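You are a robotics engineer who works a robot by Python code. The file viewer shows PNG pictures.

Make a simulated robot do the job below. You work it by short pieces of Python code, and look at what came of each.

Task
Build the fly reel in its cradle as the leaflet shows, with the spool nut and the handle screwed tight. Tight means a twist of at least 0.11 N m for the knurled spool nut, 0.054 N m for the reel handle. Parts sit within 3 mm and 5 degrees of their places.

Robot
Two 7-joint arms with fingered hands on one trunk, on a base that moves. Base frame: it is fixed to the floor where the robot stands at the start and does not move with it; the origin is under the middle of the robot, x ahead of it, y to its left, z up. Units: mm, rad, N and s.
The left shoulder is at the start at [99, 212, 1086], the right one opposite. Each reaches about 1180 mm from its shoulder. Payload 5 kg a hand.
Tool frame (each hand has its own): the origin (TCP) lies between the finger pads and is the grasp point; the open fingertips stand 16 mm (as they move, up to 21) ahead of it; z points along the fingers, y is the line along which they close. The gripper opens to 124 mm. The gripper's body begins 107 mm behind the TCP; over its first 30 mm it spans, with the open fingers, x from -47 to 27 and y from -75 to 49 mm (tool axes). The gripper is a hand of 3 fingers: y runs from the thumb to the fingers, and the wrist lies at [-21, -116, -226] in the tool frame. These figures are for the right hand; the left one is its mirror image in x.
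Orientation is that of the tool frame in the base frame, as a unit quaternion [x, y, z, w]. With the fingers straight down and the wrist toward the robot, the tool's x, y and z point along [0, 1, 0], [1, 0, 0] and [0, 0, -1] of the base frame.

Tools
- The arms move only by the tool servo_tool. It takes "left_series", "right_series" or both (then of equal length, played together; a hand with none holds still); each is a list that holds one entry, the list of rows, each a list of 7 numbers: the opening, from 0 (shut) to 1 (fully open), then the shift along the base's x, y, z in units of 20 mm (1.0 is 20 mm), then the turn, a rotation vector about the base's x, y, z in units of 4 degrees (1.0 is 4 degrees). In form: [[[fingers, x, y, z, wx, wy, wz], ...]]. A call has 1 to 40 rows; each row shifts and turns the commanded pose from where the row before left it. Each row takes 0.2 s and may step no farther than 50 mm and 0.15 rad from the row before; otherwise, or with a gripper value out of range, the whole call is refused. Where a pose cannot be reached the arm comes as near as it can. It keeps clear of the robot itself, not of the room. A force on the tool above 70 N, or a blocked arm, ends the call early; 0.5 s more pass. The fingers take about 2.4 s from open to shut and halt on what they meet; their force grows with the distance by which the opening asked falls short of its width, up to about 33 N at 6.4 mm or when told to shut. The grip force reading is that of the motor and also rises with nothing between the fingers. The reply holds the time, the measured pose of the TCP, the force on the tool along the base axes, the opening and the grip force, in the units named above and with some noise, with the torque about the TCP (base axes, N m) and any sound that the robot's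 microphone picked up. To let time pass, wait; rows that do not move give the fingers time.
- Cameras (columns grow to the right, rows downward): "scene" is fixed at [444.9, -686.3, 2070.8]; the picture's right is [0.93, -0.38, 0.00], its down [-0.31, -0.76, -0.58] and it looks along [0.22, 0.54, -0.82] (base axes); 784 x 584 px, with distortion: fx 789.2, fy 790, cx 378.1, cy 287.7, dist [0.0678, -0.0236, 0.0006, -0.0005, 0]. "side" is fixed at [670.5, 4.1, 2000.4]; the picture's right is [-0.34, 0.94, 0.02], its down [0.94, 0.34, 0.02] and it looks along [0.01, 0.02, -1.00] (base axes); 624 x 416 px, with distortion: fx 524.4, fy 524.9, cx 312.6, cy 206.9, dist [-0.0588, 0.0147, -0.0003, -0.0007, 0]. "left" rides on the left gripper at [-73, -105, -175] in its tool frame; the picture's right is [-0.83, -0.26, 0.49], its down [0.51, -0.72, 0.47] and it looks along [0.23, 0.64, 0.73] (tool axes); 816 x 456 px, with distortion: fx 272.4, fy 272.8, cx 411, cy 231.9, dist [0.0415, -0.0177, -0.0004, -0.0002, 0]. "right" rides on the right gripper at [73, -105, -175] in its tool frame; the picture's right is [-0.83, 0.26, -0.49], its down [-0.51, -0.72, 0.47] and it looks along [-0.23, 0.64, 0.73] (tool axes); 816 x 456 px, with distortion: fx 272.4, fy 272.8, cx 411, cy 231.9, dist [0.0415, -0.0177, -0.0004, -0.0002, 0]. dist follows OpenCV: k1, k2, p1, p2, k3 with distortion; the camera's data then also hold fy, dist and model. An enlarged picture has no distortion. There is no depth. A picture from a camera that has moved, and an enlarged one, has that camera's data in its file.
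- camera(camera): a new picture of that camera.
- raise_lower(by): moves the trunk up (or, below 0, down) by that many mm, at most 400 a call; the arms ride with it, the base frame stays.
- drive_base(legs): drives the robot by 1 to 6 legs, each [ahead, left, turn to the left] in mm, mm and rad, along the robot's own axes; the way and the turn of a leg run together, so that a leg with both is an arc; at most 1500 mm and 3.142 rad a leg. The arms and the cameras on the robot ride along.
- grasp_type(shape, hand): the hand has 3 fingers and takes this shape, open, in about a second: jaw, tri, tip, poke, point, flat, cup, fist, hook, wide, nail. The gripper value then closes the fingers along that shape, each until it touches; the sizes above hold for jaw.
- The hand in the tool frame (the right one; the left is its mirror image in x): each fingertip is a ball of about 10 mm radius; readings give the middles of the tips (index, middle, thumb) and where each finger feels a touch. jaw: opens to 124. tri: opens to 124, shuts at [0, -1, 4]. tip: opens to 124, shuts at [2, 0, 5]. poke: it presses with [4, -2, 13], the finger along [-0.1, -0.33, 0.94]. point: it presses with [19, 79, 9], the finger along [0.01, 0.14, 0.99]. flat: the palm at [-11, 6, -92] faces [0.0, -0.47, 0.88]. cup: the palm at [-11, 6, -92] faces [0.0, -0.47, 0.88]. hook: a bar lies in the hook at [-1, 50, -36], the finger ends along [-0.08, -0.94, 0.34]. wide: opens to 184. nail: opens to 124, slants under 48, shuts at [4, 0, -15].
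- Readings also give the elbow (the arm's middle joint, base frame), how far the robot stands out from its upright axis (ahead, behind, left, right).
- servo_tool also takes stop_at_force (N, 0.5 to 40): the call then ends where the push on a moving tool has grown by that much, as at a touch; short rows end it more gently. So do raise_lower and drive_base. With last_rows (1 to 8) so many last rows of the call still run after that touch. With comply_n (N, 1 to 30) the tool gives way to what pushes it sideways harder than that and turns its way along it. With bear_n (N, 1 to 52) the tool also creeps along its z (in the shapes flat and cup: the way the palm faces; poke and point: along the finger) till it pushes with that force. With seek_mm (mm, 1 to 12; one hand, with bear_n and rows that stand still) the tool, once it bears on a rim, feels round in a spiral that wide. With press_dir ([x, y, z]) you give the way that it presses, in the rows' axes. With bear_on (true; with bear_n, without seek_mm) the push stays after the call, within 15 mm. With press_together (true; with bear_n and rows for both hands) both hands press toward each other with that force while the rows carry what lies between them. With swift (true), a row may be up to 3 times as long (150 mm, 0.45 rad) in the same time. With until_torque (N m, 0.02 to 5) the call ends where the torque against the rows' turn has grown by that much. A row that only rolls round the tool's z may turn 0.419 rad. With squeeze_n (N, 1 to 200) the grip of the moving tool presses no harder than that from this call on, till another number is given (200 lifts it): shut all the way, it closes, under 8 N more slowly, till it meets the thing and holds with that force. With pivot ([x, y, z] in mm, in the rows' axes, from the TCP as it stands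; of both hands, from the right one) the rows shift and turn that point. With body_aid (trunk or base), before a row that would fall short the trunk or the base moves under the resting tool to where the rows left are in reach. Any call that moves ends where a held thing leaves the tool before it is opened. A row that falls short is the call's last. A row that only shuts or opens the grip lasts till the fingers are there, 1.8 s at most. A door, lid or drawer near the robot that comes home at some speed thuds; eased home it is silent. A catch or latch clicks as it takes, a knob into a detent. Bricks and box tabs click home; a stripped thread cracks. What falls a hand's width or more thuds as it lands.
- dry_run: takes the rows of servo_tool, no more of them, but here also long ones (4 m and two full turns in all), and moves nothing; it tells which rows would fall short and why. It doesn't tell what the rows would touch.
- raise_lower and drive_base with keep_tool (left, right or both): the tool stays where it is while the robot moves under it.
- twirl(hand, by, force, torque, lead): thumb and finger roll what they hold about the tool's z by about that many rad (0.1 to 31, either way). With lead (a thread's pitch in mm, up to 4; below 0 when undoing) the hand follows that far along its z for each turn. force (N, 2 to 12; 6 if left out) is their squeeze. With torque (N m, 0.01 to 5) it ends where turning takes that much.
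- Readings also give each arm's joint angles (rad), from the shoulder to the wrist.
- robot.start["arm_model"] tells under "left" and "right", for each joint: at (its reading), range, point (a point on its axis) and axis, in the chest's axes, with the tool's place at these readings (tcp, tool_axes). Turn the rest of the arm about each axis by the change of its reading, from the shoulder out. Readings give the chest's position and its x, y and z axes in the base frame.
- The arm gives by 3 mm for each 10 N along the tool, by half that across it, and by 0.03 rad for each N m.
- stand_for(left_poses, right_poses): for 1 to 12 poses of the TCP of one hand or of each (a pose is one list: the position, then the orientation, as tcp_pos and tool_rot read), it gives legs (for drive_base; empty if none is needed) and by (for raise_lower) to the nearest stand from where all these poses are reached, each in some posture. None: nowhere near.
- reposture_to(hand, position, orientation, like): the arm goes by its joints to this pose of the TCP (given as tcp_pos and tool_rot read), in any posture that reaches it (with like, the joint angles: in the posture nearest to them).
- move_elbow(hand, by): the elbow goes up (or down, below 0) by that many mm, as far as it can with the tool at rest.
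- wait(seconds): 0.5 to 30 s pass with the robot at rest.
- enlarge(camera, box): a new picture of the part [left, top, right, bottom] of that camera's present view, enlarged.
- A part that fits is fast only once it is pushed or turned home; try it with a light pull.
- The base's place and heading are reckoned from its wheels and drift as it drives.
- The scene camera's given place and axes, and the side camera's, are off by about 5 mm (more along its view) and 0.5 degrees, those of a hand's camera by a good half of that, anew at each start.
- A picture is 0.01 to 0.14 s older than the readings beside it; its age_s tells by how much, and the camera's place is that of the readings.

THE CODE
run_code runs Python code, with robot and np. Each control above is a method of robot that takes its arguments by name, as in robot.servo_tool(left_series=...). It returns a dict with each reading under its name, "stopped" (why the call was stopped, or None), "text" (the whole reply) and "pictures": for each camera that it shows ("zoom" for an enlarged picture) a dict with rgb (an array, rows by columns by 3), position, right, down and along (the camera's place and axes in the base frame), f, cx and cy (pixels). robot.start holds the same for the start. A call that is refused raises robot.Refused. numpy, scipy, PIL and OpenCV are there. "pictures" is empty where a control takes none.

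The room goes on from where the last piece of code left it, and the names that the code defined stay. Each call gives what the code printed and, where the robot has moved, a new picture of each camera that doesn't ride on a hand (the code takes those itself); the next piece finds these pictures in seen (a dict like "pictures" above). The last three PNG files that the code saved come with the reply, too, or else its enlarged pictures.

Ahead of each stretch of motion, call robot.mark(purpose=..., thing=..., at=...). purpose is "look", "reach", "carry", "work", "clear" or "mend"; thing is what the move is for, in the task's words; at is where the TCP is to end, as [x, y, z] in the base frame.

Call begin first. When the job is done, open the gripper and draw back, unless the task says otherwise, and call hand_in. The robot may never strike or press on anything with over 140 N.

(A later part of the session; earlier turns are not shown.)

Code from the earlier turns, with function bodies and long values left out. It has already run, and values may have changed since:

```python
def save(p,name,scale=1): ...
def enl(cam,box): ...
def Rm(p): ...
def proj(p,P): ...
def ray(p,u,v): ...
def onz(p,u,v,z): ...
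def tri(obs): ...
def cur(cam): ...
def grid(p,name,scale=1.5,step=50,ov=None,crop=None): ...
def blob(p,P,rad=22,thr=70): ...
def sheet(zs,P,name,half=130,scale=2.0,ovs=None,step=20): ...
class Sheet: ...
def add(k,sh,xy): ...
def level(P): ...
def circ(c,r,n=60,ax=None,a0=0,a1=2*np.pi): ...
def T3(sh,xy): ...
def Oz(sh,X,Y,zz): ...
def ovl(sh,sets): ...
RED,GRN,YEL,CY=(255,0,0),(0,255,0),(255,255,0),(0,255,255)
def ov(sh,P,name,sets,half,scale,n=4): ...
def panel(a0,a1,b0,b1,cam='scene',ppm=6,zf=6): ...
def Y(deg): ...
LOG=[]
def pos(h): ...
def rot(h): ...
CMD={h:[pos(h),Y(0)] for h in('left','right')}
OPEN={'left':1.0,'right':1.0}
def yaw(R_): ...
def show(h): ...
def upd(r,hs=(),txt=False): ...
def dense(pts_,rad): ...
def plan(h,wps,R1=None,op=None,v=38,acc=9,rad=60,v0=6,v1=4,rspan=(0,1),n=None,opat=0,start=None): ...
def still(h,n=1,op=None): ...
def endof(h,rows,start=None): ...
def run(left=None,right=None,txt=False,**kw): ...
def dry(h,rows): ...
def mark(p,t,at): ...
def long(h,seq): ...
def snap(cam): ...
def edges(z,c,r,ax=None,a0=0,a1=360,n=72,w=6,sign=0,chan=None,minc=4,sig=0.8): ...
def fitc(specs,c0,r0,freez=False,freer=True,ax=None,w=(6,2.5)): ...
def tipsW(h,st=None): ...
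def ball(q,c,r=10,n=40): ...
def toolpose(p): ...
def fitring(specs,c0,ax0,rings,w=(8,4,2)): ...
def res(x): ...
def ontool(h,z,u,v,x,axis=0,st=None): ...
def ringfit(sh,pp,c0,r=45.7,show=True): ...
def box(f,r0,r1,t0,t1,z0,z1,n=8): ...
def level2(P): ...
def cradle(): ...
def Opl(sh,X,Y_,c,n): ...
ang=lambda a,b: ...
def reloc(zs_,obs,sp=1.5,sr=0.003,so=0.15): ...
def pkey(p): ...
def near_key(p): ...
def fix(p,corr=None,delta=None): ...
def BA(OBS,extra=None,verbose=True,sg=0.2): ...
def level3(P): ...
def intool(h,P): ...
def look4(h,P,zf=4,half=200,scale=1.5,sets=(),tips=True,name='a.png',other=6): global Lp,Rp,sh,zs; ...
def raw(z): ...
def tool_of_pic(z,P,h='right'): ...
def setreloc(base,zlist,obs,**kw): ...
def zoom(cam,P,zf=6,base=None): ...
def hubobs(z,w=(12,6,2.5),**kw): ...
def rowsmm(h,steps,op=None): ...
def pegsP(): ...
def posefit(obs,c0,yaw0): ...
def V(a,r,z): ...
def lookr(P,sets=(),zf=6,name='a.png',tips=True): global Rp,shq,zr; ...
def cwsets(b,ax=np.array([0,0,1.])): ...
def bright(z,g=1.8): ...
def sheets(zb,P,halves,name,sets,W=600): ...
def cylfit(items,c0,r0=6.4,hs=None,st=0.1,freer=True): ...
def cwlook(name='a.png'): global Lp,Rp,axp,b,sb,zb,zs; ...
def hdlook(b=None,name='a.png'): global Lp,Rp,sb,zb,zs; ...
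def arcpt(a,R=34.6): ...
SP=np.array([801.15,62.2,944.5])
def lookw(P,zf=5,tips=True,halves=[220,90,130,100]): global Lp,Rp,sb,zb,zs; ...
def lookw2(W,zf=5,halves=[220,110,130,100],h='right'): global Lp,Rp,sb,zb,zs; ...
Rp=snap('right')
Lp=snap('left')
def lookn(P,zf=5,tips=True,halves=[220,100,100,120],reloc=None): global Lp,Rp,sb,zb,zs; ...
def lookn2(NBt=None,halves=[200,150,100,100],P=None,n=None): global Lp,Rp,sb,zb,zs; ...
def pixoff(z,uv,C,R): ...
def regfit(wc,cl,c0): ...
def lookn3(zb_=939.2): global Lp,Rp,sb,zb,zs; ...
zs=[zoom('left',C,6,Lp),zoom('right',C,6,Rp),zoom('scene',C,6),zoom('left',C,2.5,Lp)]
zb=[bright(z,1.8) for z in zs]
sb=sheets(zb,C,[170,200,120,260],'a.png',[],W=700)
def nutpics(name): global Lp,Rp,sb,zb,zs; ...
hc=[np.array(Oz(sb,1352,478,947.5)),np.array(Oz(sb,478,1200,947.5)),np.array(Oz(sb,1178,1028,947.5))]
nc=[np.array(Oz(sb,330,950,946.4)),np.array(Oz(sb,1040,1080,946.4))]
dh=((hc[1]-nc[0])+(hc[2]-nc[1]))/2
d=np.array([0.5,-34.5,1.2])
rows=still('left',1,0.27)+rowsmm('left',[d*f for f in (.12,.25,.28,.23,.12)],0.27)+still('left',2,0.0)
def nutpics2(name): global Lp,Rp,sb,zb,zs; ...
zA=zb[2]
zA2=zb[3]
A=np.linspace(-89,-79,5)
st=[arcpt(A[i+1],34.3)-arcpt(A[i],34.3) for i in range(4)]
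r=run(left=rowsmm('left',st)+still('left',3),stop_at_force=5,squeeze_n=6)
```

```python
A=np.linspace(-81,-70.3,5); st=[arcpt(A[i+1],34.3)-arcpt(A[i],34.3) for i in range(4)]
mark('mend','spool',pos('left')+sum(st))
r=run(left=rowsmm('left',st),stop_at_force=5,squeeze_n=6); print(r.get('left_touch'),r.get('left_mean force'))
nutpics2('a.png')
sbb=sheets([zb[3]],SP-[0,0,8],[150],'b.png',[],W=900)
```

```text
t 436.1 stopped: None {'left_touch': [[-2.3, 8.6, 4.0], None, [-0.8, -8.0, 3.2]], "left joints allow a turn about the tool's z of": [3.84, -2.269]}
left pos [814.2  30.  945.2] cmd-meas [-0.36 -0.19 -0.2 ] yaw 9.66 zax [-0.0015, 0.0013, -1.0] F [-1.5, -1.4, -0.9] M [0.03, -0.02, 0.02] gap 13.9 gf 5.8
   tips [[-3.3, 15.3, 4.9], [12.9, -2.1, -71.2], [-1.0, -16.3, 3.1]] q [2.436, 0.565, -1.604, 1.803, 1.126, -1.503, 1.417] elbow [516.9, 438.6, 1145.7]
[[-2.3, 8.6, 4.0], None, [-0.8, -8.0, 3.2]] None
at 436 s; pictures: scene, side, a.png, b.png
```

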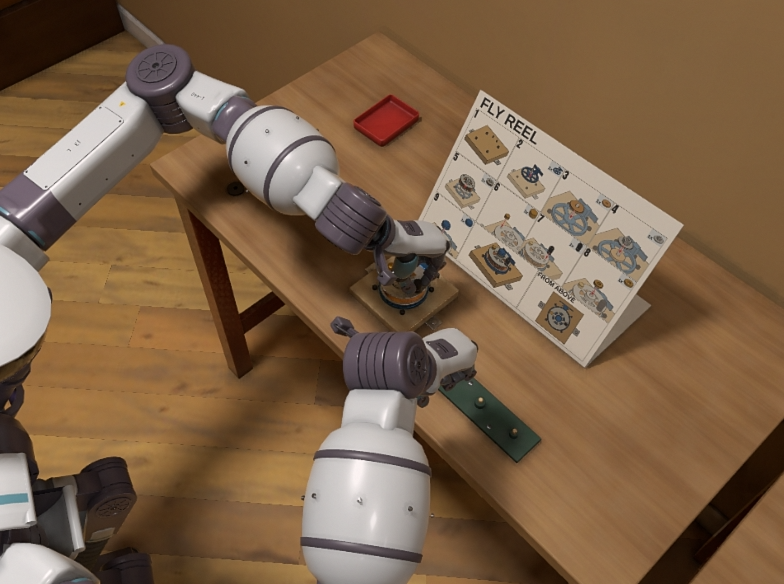

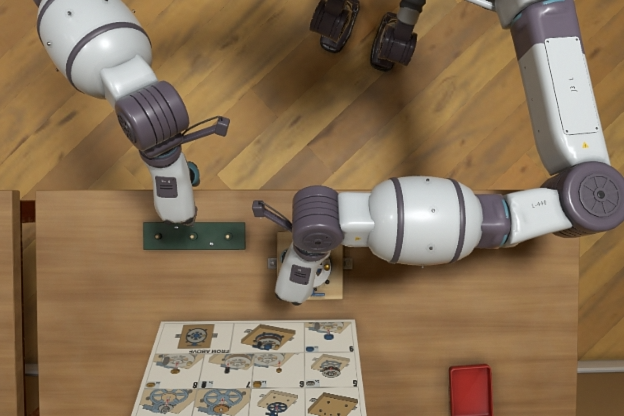

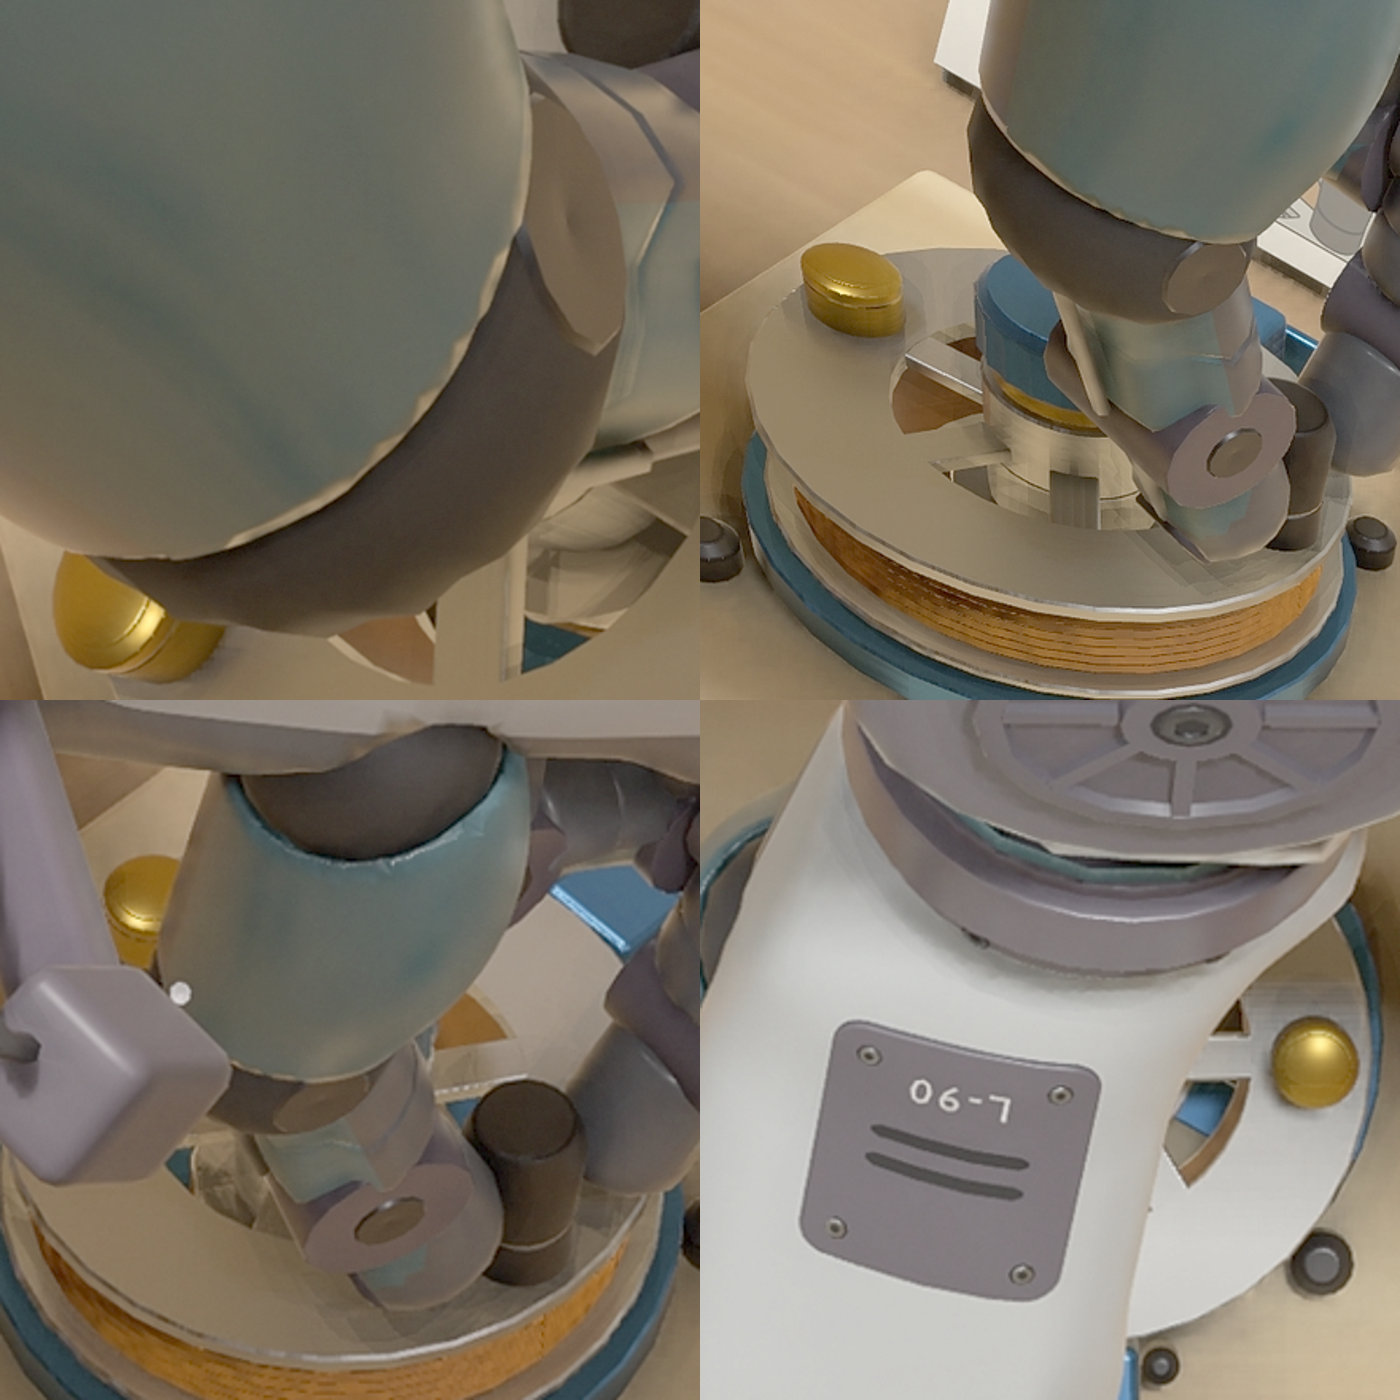

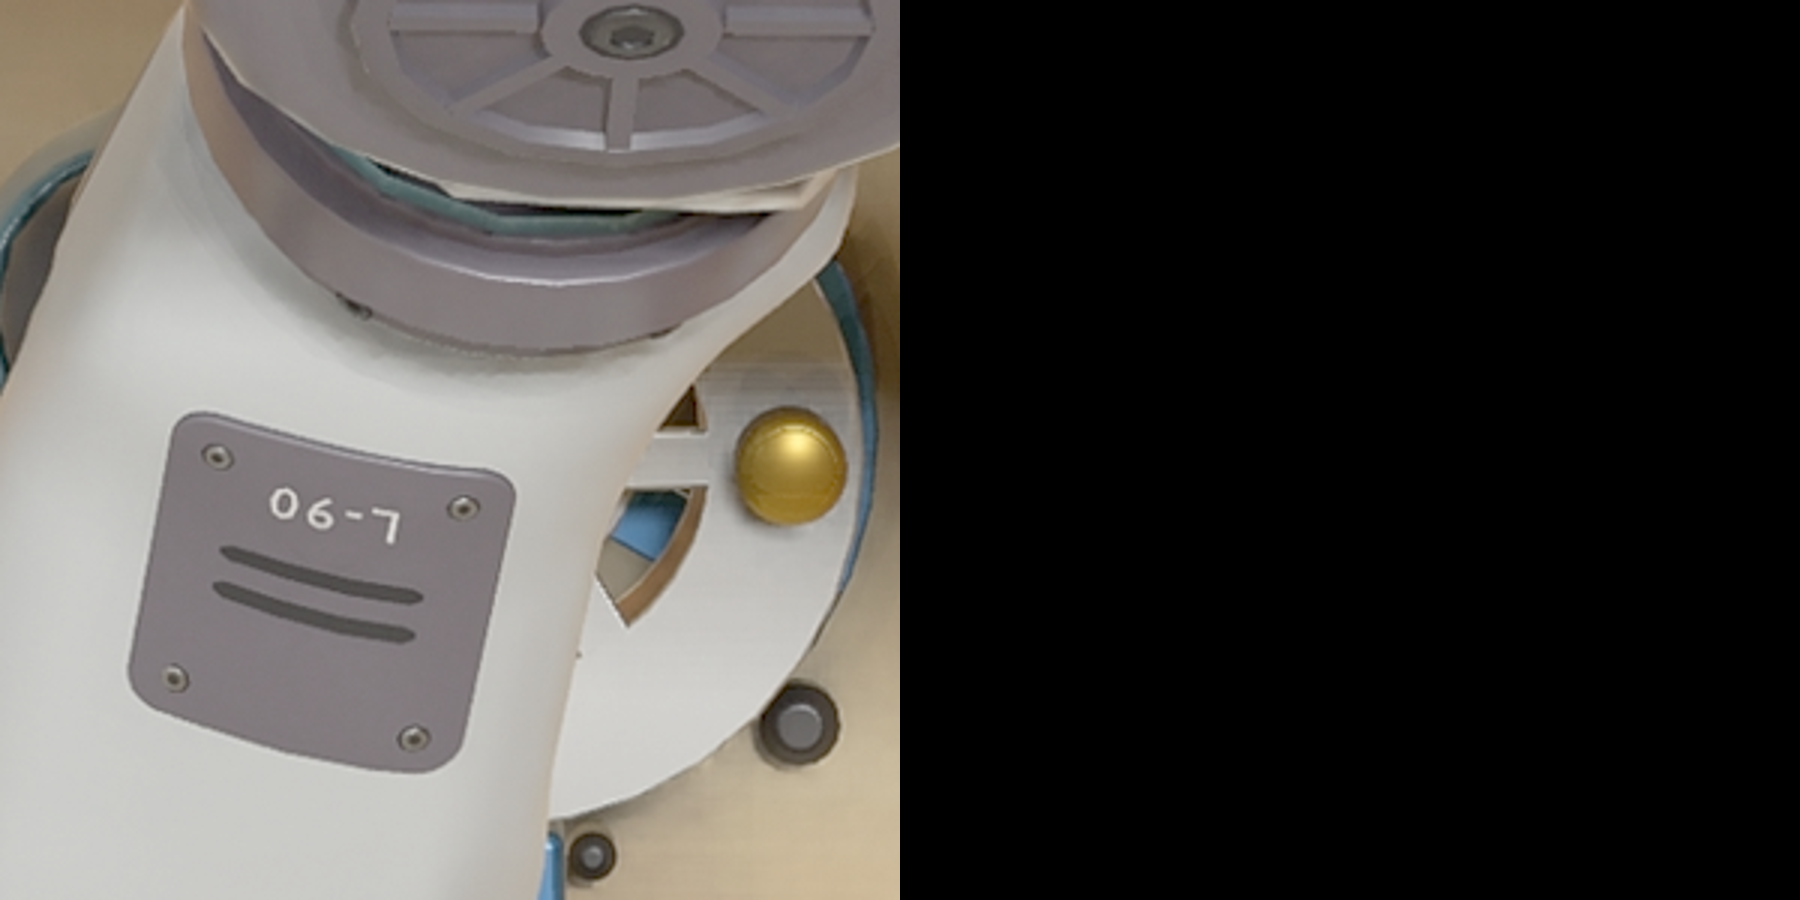

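```python
p=pos('left'); CMD['left']=[p,rot('left')]
park=np.array([730,260,1030.])
mark('clear','reel handle',park)
rows=still('left',1,0.26); OPEN['left']=0.26
rows2=plan('left',[p+[0,0,58],park],-25,op=0.6,opat=0.25,v0=4,acc=8,rad=25,rspan=(0.25,1))
dry('left',rows2)
r=run(left=rows+rows2)
Rp=snap('right'); Lp=snap('left'); C=SP-[0,0,16]
zs=[zoom('left',C,4,Lp),zoom('right',C,4,Rp),zoom('scene',C,6),zoom('side',C,6)]
zb=[bright(z,1.3) for z in zs]
sb=sheets(zb,C,[220,220,210,180],'a.png',[(circ(np.r_[SP[:2],946.4],10.9,30),RED),(circ(np.r_[SP[:2],921.9],42,72),GRN)],W=750)
```

```text
every row is in reach
left fingertips at the last pose, as now bent (base frame): [[742.0, 252.0, 1026.0], [733.0, 274.0, 1102.0], [715.0, 267.0, 1028.0]]
t 440.4 stopped: None {"left joints allow a turn about the tool's z of": [3.142, -2.618]}
left pos [ 729.7  259.8 1029.9] cmd-meas [0.3 0.2 0.1] yaw -25.16 zax [0.0055, -0.0012, -1.0] F [-0.4, -0.6, 1.3] M [-0.06, -0.03, 0.02] gap 73.5 gf 0.1
   tips [[0.9, 45.7, 5.0], [12.8, -4.0, -56.5], [-0.2, -47.9, 4.0]] q [2.424, 1.126, -1.4, 1.957, 1.524, -1.267, 0.433] elbow [334.8, 628.2, 1119.6]
at 440 s; pictures: scene, side, a.png
```

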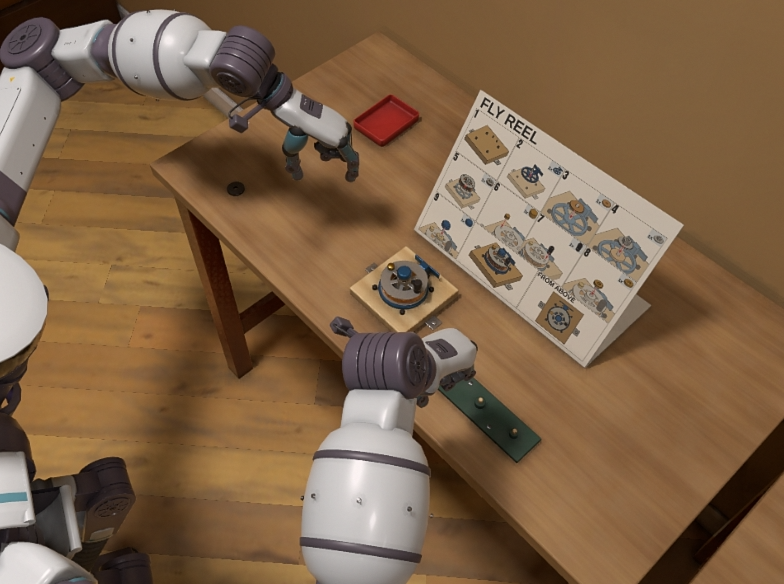

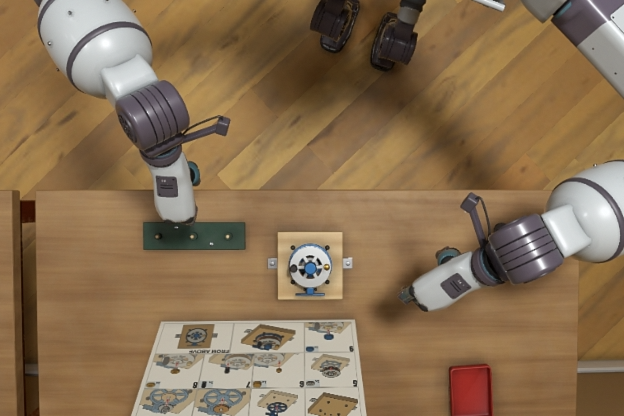

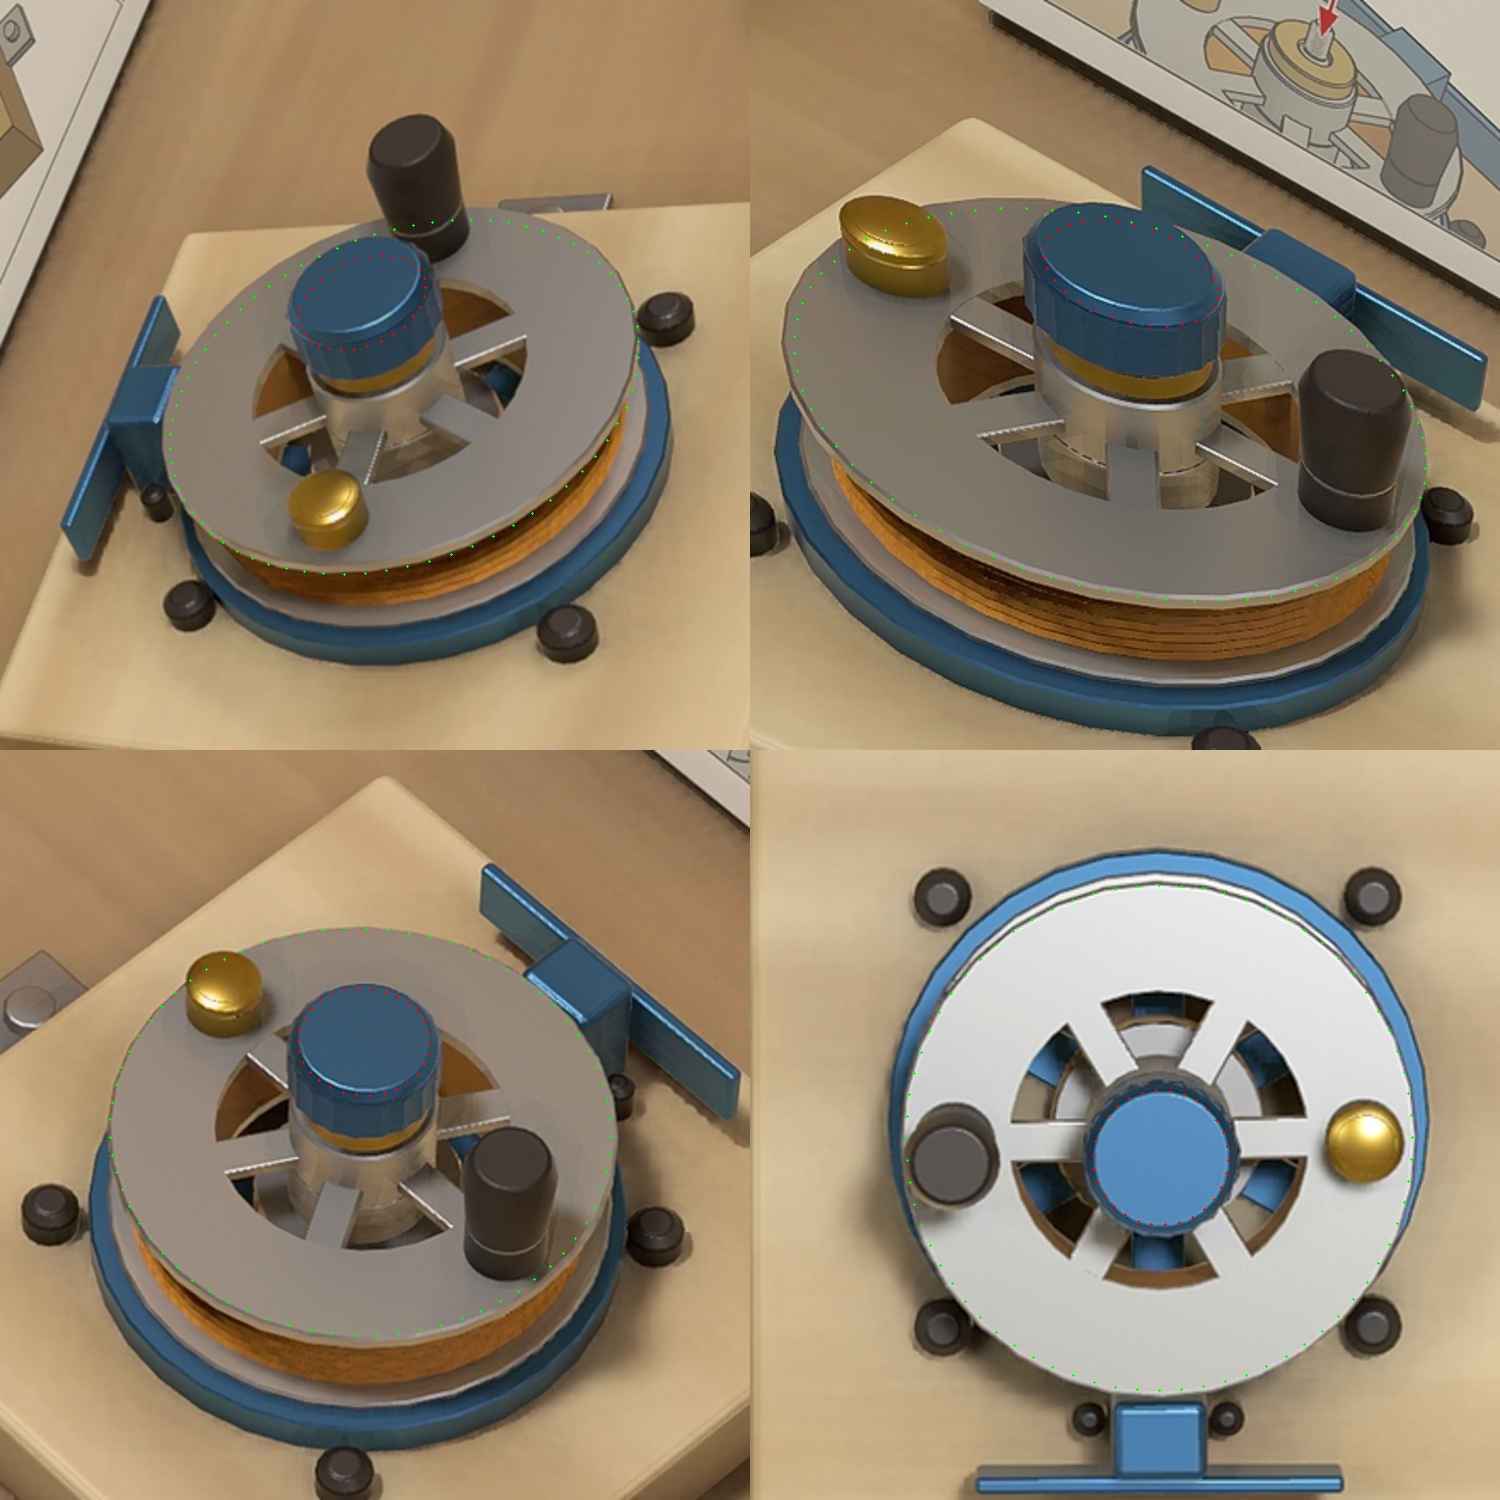

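```python
h0=np.r_[arcpt(-69.5,34.2)[:2],924]
zs=[zoom('left',SP-[0,0,9],6,Lp),zoom('right',SP-[0,0,9],6,Rp)]
zb=[bright(z,1.7) for z in zs]
sb=sheets(zb,SP-[0,0,9],[110,130],'a.png',[],W=750)
zs=[zoom('right',h0,6,Rp),zoom('scene',h0,6)]
sb2=sheets([bright(z,1.7) for z in zs],h0,[110,60],'b.png',[],W=650)
print([l for t in LOG[-25:] for l in t.split('\n') if 'sound' in l.lower() or 'crack' in l.lower() or 'thud' in l.lower()])
```

```text
[]
at 440 s; pictures: a.png, b.png
```

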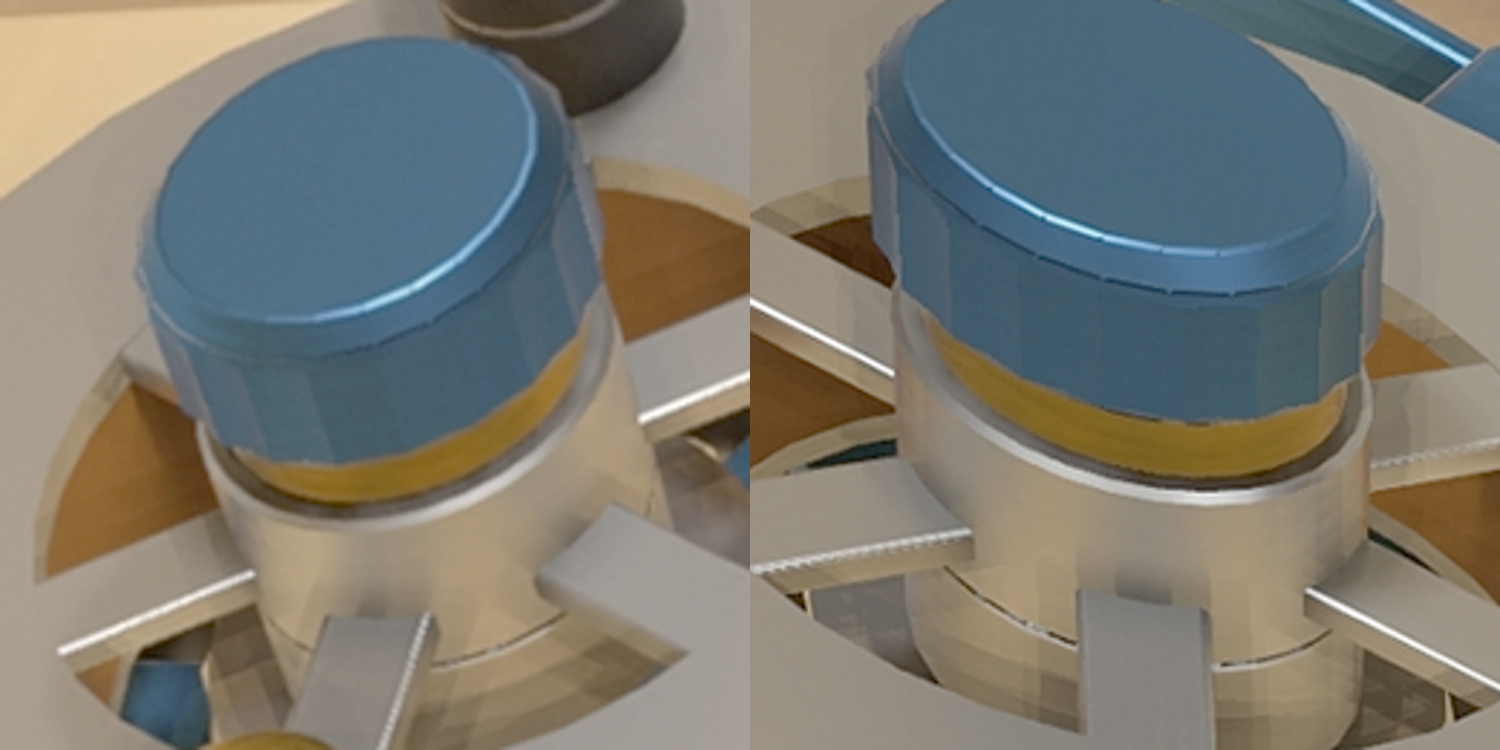

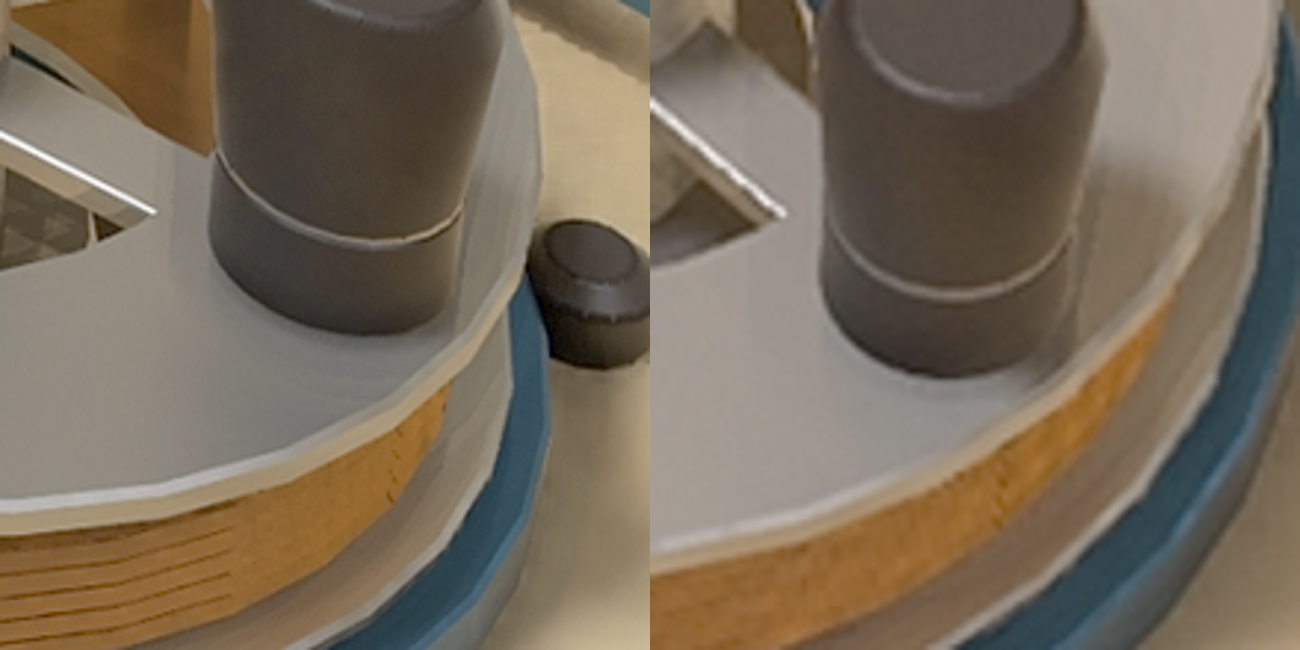

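Request:
hand_in()

```text
Handed in.
```

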